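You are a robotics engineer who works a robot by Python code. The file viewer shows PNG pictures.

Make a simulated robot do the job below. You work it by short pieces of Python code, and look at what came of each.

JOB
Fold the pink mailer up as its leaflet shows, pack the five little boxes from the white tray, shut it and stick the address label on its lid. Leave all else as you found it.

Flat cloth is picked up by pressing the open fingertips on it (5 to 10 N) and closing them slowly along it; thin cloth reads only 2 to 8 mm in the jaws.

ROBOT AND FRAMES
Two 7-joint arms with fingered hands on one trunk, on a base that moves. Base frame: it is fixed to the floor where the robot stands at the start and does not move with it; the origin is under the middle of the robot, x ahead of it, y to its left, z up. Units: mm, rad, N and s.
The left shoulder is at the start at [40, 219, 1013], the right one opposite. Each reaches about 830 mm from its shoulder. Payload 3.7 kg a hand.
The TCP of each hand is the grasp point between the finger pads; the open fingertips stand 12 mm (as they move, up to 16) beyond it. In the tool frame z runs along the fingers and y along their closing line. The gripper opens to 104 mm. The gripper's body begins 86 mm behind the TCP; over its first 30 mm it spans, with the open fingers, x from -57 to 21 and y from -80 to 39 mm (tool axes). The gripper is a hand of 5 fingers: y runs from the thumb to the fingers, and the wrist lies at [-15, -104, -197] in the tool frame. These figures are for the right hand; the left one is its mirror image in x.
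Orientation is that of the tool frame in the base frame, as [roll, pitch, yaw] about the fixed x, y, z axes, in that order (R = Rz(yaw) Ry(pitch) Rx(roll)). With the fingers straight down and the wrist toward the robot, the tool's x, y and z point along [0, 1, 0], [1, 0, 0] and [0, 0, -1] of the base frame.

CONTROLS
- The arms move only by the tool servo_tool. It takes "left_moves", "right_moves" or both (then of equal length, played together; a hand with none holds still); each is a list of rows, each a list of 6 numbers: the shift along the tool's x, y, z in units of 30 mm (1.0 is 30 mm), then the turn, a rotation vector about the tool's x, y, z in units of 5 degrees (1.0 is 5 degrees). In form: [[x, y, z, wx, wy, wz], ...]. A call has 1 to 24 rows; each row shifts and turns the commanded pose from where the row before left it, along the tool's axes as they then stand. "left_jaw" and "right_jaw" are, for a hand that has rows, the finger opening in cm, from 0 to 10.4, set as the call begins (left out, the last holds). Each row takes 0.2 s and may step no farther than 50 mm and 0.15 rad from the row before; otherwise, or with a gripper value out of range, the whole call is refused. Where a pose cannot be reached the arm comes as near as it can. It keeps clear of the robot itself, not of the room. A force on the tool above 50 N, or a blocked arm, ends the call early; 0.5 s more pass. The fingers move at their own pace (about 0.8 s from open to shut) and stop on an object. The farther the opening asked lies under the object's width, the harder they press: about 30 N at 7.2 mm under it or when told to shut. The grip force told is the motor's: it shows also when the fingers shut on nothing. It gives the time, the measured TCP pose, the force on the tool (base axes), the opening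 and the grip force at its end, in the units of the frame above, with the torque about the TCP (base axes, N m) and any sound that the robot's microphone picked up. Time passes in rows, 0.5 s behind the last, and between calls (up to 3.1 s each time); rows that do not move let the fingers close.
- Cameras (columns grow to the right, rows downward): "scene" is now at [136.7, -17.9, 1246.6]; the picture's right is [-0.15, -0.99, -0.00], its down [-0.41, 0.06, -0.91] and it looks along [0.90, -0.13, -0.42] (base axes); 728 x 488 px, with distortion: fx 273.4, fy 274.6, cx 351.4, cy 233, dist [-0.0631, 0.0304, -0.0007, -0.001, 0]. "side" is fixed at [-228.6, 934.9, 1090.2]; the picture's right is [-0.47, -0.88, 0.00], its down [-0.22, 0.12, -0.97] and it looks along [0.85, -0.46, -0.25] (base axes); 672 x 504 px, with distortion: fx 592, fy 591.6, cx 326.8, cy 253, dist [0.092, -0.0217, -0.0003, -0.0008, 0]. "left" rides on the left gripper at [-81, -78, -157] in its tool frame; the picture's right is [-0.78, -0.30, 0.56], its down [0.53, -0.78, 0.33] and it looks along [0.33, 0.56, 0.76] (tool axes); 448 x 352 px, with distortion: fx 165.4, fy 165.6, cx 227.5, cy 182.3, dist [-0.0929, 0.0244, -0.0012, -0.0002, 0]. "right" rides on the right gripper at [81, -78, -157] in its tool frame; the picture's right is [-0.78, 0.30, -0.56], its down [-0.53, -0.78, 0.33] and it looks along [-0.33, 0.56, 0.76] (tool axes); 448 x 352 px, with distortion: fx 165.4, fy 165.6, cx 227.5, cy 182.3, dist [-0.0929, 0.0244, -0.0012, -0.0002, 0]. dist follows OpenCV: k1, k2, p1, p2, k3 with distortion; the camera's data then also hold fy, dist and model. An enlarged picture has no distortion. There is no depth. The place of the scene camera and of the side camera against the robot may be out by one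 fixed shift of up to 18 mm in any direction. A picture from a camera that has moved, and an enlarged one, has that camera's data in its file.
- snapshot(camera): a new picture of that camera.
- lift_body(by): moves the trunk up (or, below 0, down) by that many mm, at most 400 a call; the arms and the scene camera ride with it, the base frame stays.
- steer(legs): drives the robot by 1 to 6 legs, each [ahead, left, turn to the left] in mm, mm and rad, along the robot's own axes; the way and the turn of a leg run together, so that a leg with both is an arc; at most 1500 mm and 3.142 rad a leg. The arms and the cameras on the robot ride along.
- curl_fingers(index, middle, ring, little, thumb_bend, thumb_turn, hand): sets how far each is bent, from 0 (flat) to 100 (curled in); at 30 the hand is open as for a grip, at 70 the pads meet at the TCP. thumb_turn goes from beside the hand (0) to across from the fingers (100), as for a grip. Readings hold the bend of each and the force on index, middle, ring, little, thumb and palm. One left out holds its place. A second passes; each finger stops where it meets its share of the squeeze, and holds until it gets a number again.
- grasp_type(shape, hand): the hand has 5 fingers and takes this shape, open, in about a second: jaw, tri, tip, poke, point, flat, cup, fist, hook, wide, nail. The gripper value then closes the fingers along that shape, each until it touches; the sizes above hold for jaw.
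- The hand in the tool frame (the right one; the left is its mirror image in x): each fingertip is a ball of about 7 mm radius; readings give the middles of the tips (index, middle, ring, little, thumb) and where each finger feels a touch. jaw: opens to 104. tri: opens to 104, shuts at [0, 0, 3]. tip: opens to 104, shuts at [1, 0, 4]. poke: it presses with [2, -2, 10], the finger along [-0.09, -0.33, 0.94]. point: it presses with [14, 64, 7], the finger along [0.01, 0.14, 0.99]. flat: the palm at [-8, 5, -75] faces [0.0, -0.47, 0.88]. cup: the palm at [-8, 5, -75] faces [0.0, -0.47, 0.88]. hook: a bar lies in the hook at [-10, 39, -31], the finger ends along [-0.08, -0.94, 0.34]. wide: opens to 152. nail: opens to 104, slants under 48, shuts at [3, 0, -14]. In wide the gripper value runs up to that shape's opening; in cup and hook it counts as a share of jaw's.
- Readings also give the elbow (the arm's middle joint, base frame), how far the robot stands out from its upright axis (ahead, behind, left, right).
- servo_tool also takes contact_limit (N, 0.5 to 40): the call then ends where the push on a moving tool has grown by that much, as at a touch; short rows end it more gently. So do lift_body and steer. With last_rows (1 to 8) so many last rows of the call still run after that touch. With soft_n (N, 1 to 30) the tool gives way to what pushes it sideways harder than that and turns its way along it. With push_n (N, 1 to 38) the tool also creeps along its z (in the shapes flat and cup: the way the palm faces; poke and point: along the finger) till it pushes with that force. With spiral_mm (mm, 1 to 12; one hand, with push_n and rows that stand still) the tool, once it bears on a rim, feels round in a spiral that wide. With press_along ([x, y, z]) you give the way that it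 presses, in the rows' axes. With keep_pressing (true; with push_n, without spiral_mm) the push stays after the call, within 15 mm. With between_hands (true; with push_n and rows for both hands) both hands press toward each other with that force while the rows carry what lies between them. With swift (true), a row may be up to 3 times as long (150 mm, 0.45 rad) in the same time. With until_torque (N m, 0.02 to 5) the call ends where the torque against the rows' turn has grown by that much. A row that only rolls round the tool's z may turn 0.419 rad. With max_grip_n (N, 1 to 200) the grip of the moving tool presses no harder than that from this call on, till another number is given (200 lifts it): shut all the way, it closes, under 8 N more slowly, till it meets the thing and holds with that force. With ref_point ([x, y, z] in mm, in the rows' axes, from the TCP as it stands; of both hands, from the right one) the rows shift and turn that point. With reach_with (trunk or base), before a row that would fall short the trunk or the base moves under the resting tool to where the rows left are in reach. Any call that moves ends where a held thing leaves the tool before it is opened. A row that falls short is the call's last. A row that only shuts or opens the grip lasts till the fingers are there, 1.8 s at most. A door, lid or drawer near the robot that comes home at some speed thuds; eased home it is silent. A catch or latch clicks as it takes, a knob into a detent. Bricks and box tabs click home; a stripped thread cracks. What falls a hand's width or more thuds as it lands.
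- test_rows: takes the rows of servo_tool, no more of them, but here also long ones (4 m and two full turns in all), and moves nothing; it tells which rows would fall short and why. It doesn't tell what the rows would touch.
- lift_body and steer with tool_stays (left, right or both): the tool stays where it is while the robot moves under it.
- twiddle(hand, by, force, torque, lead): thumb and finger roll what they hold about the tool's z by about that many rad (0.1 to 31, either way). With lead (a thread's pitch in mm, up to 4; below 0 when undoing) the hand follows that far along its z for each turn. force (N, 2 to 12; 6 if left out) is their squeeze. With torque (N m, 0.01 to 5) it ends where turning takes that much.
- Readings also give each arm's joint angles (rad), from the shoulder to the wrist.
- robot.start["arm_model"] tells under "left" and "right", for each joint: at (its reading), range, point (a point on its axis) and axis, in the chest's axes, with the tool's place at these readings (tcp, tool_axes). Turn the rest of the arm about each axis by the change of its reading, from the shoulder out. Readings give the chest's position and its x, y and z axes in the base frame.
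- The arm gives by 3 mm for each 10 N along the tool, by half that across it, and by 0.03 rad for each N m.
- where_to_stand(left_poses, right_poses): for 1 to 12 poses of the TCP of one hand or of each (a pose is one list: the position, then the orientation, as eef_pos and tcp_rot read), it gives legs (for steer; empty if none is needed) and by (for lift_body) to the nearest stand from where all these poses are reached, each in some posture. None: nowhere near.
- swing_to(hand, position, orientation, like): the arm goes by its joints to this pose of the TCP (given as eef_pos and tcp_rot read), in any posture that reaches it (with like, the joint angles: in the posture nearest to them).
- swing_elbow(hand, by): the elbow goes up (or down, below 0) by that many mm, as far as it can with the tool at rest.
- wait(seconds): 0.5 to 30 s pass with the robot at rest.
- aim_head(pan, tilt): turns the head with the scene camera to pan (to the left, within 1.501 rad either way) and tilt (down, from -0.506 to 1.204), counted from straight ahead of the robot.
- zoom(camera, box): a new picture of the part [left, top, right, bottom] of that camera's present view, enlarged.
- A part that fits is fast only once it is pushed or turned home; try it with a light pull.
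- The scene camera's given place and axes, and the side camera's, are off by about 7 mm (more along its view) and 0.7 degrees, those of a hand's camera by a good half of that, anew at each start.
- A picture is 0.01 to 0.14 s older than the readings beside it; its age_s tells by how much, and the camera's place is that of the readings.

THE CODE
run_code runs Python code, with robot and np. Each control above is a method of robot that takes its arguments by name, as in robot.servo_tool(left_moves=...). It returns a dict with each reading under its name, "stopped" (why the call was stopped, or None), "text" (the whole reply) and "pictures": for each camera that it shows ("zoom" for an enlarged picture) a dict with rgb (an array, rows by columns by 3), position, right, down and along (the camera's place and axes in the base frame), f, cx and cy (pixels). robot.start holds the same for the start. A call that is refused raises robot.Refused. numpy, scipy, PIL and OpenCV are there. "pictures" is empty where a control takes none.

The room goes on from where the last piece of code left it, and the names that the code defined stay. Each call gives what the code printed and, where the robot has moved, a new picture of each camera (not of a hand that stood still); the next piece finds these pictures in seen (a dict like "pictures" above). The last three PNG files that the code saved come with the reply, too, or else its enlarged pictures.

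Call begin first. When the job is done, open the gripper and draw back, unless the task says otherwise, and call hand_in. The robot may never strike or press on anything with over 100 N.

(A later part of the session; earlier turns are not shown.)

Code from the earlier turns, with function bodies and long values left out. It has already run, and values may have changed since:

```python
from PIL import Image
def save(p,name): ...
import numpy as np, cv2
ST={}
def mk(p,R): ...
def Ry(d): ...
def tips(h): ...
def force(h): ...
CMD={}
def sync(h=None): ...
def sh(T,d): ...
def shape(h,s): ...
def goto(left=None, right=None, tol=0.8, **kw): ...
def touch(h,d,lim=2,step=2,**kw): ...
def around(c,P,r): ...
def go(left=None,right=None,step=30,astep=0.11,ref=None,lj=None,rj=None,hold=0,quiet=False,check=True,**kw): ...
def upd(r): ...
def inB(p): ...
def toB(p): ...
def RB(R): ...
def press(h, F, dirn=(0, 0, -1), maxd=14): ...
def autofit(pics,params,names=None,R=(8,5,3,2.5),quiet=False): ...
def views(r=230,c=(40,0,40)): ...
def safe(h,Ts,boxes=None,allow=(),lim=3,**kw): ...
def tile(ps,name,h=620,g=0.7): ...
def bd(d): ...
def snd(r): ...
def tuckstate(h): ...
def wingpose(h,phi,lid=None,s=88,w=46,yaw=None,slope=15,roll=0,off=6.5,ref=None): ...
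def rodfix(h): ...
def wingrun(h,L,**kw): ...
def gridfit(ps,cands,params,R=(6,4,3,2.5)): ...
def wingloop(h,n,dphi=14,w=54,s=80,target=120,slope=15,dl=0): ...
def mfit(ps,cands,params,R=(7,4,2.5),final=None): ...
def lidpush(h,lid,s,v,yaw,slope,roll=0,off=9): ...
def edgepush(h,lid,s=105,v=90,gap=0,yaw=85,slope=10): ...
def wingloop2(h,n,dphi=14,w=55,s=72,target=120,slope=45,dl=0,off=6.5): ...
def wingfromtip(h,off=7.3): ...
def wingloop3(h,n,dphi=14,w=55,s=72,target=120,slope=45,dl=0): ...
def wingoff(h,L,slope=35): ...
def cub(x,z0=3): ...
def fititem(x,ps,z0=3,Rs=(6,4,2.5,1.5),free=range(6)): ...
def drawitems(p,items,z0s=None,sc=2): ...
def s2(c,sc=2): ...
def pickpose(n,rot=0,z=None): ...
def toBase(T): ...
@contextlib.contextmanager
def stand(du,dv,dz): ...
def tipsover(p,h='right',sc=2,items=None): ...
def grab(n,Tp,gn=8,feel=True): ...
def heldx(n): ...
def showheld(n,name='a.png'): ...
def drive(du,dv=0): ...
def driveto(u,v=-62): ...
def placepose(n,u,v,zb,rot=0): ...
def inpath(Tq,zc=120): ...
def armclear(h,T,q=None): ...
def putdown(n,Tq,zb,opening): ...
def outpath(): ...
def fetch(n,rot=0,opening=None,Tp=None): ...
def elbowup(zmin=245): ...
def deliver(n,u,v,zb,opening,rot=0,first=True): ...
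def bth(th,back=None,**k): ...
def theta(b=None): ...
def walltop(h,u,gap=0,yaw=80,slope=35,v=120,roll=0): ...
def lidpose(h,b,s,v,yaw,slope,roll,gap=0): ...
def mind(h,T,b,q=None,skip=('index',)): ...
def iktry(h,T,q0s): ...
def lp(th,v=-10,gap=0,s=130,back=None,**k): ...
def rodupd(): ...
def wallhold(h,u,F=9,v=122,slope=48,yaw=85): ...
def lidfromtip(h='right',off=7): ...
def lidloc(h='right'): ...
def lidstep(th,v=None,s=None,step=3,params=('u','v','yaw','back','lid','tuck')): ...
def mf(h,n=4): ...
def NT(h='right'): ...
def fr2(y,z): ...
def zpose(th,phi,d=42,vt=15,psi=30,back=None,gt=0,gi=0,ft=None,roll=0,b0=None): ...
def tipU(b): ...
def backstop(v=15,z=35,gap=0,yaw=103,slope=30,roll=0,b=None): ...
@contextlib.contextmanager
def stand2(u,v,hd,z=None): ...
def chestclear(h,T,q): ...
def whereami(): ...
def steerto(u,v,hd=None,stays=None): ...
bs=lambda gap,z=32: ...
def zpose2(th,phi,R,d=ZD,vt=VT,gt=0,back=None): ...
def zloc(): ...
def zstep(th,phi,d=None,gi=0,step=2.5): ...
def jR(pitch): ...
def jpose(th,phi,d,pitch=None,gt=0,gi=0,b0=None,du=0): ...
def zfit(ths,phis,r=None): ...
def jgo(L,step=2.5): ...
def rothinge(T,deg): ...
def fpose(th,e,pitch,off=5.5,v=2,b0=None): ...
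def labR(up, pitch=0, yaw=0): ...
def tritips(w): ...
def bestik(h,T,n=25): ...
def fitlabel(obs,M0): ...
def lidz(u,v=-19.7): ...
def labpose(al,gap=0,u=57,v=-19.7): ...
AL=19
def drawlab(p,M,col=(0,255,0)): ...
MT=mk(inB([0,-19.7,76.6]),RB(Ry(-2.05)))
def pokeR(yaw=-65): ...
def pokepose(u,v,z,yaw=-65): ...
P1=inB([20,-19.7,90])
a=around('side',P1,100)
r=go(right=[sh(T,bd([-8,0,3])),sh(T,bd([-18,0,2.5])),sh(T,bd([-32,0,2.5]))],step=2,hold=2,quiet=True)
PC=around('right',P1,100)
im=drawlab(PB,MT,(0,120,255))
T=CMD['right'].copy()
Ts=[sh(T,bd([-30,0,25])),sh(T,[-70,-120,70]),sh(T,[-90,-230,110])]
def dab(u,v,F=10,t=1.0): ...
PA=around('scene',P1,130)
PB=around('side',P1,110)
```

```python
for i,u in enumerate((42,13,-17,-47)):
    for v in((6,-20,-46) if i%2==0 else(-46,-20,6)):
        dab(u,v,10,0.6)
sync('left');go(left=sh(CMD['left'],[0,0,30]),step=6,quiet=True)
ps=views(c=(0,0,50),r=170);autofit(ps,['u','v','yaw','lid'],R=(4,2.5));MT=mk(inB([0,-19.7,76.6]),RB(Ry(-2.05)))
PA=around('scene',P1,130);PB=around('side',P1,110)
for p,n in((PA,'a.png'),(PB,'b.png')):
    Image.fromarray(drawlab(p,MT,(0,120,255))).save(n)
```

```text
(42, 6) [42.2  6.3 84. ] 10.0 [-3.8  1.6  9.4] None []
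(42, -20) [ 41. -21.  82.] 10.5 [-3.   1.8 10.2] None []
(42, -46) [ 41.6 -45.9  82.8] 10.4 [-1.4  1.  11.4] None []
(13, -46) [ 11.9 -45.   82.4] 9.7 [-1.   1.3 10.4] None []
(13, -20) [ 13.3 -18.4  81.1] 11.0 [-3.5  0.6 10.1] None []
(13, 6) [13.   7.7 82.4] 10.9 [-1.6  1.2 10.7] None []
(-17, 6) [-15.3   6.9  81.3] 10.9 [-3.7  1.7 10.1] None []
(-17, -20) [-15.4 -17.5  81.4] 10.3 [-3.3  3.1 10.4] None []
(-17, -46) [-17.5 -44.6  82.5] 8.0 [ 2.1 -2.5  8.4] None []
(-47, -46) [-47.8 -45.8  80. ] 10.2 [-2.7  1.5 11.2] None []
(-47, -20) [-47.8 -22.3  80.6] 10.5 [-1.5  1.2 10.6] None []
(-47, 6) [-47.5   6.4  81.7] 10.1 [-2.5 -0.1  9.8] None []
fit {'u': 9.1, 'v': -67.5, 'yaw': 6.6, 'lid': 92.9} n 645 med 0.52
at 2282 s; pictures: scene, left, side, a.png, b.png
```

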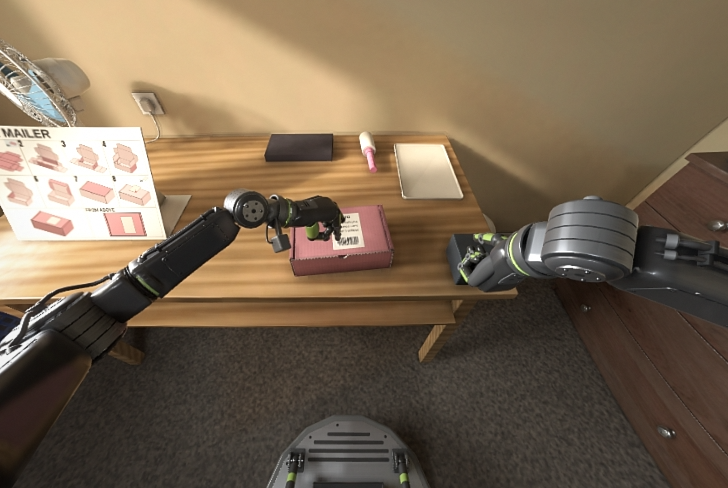

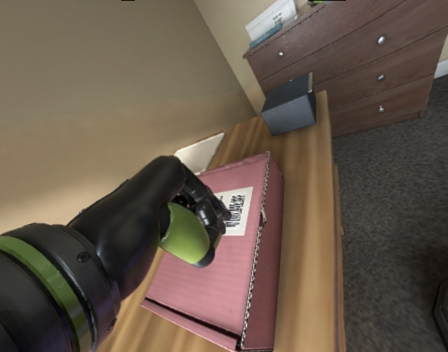

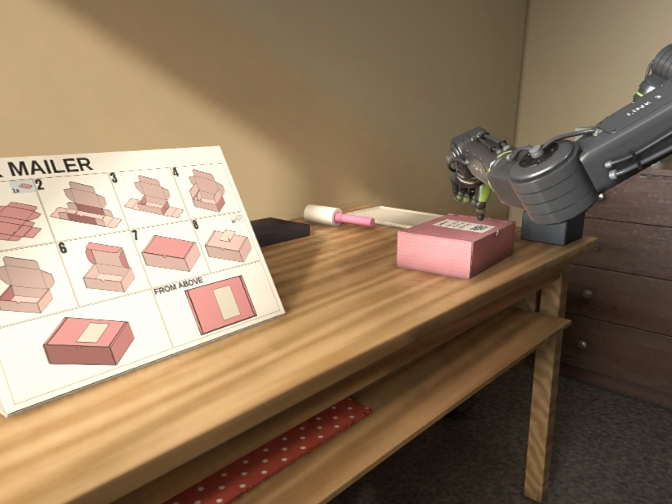

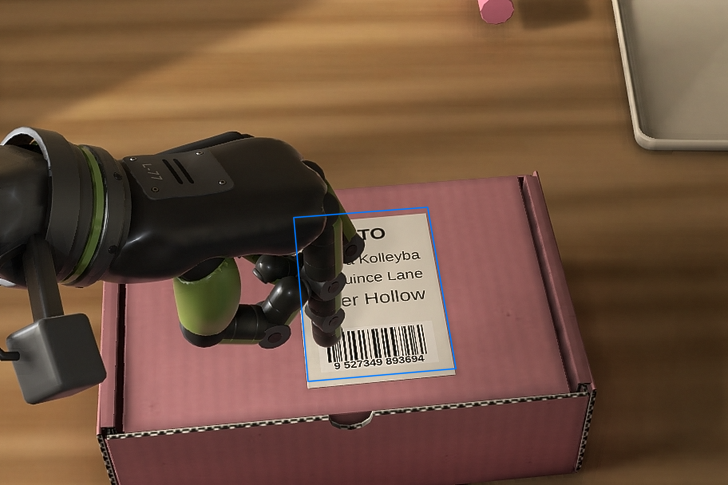

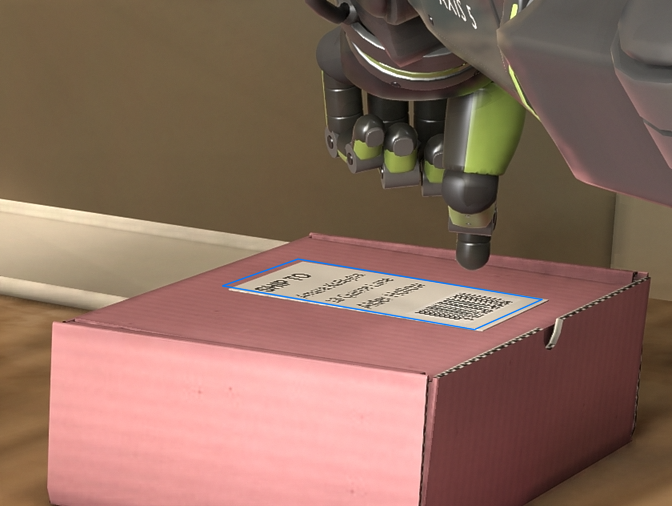

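```python
def labelpos():
    p=around('scene',inB([0,-19.7,76]),125);im=p['rgb'].astype(float)
    return p
sync('left')
goto(left=pokepose(20,40,150),step=12);pA=labelpos()
goto(left=[pokepose(5,0,100),pokepose(5,0,lidz(5)+9)],step=10)
r=go(left=CMD['left'],hold=8,push_n=2.0,quiet=True,check=False);sync('left');print(ST['left_finger forces'][0],toB(tips('left')[0]).round(1))
r=go(left=sh(CMD['left'],bd([16,0,0])),step=2,push_n=2.0,hold=1,quiet=True,check=False);print(ST['left_finger forces'][0],toB(tips('left')[0]).round(1),force('left').round(1),snd(r))
sync('left');go(left=sh(CMD['left'],[0,0,15]),step=6,quiet=True)
goto(left=pokepose(20,40,150),step=12);pB=labelpos()
d=np.abs(pA['rgb'].astype(int)-pB['rgb'].astype(int)).astype(np.uint8)
save(pA,'a.png');save(pB,'b.png');Image.fromarray(np.clip(d*2,0,255).astype(np.uint8)).save('c.png')
```

```text
3.1 [ 5.3 -0.1 82.1]
2.9 [14.9  5.4 84.4] [-0.6 -0.1  3.2] []
at 2296 s; pictures: scene, left, side, a.png, b.png, c.png
```

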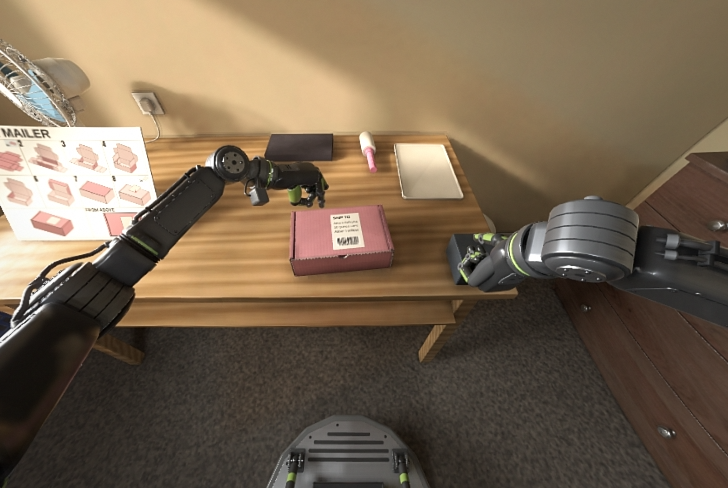

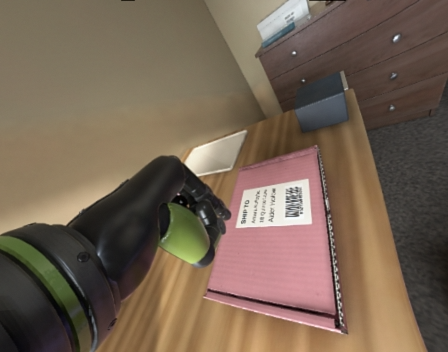

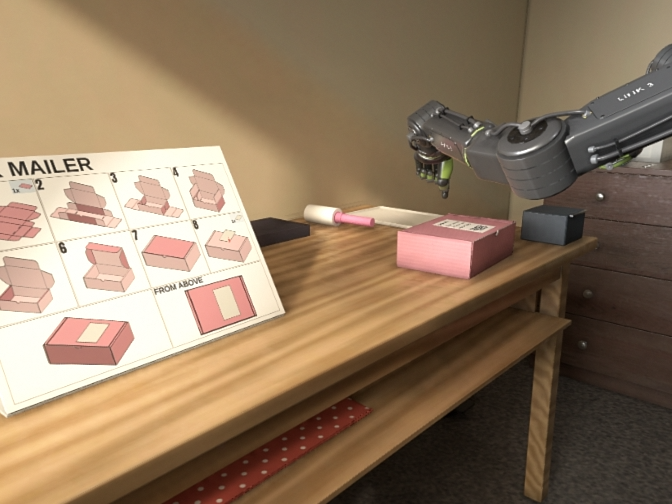

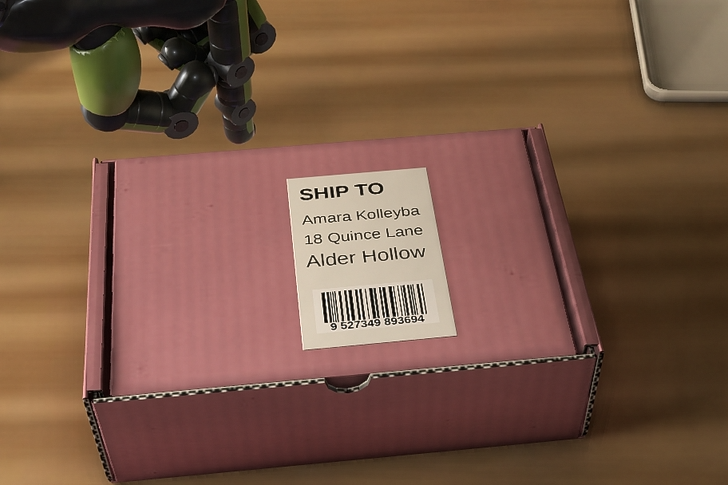

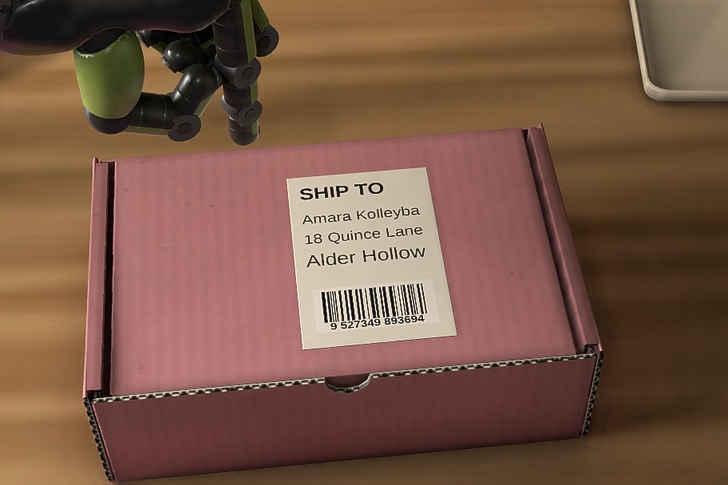

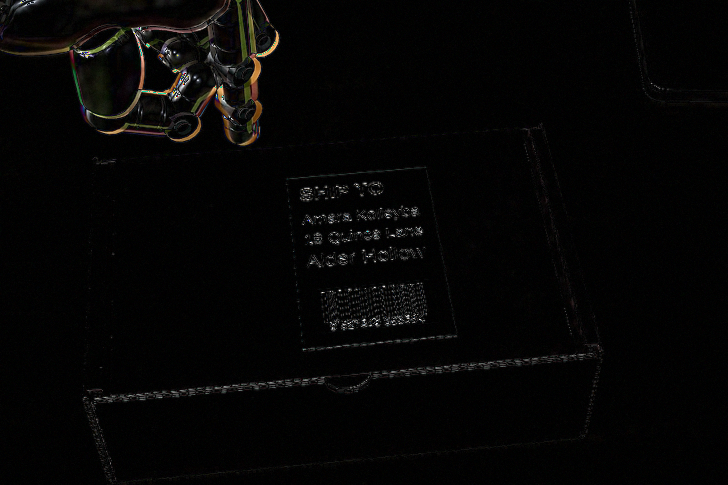

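```python
sync('left');sync('right')
Ts=[sh(CMD['left'],[0,0,60]),sh(CMD['left'],[-110,150,90])];safe('left',Ts,lim=20);goto(left=Ts,step=18)
steerto(-700,-90,0)
shape('left','jaw');shape('right','jaw');upd(robot.wait(seconds=2));sync('left');sync('right')
go(left=CMD['left'],right=CMD['right'],lj=104,rj=104,hold=5,quiet=True)
upd(robot.wait(seconds=20))
print(ST['left_width'],ST['right_width'],tips('left')[0].round(0),tips('right')[0].round(0))
s0=robot.start['pictures']['side'];s1=robot.snapshot(camera='side')['pictures']['side']
Image.fromarray(np.hstack([s0['rgb'],s1['rgb']])).save('a.png')
ps=views(c=(0,0,50),r=170);autofit(ps,['u','v','yaw','lid','back','front'],R=(4,2.5));print(theta())
save(ps[0],'b.png');save(ps[1],'c.png')
```

```text
steer None [] [-701.   -90.4   -0.3]
100.4 97.4 [-187.   78.  255.] [-300. -329.  171.]
fit {'u': 8.7, 'v': -67.3, 'yaw': 6.6, 'lid': 91.3, 'back': 91.4, 'front': 88.4} n 761 med 0.51
92.69290360983254
at 2332 s; pictures: scene, right, left, side, a.png, b.png, c.png
```

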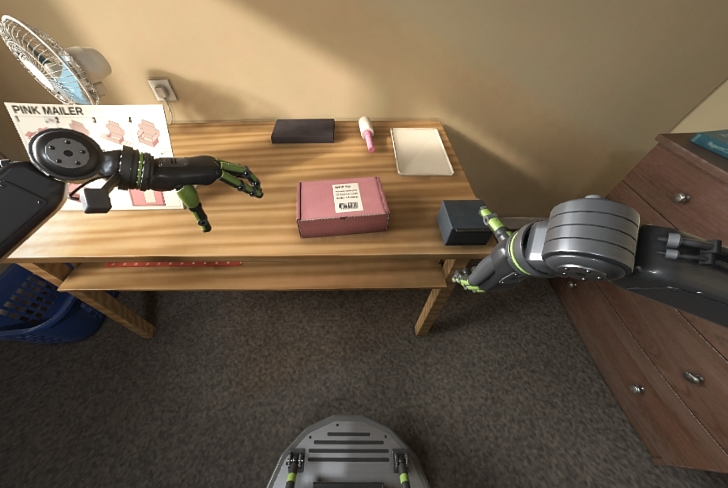

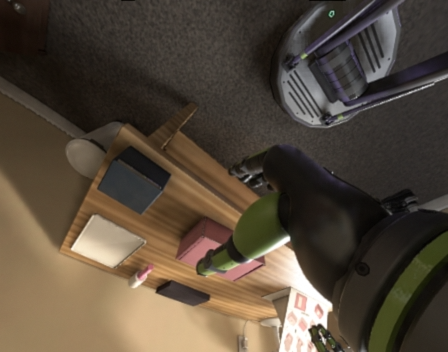

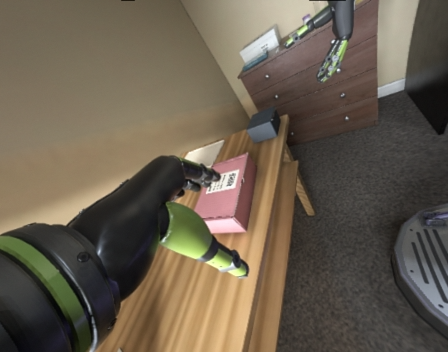

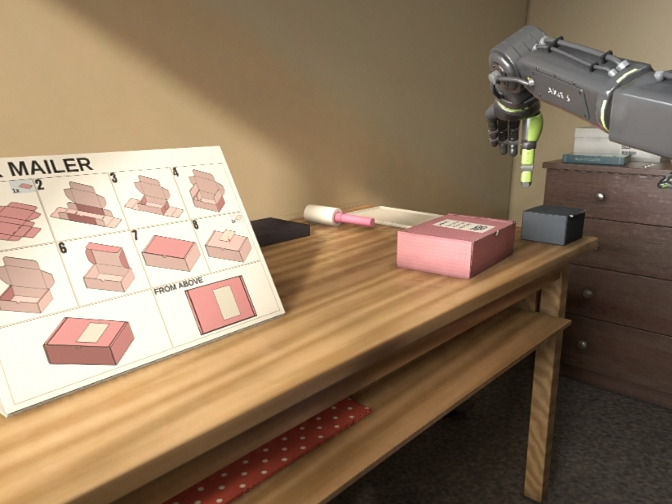

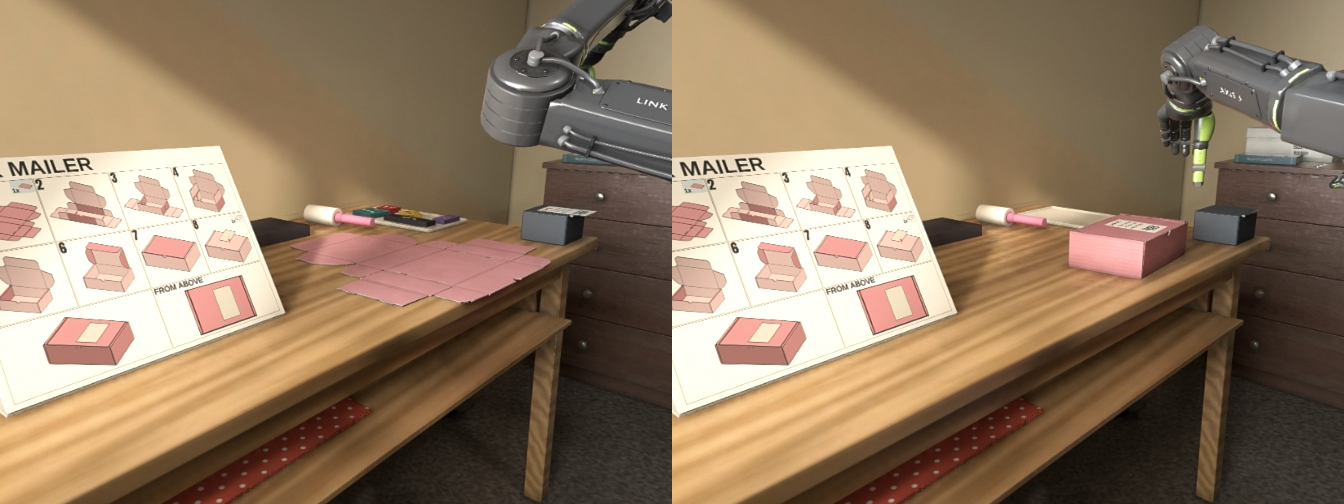

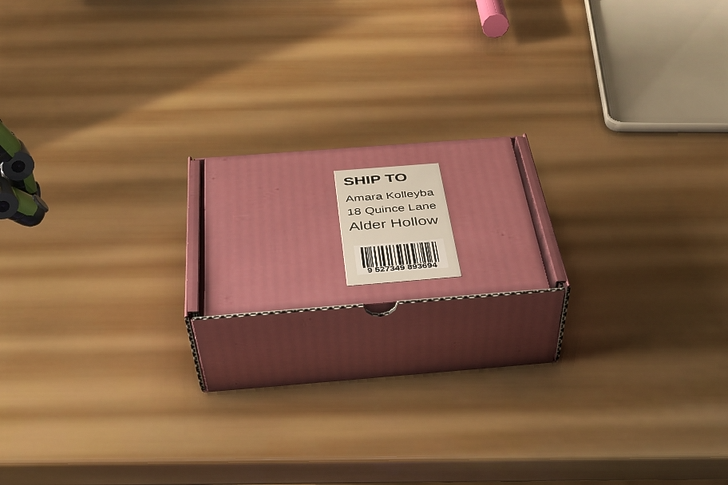

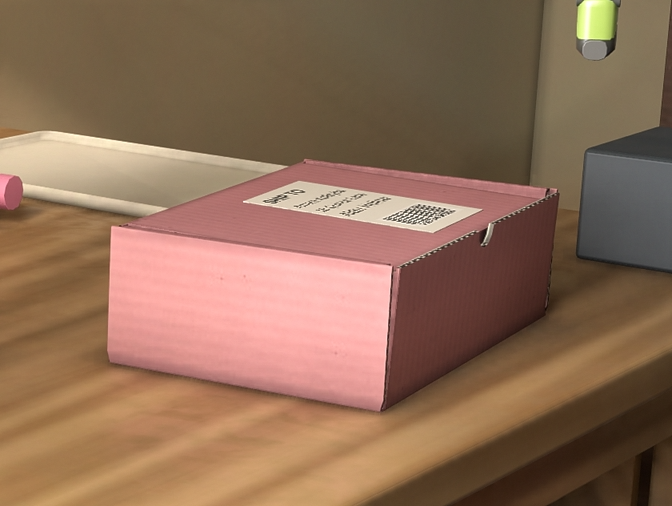

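Request:
hand_in()

```text
Handed in.
```

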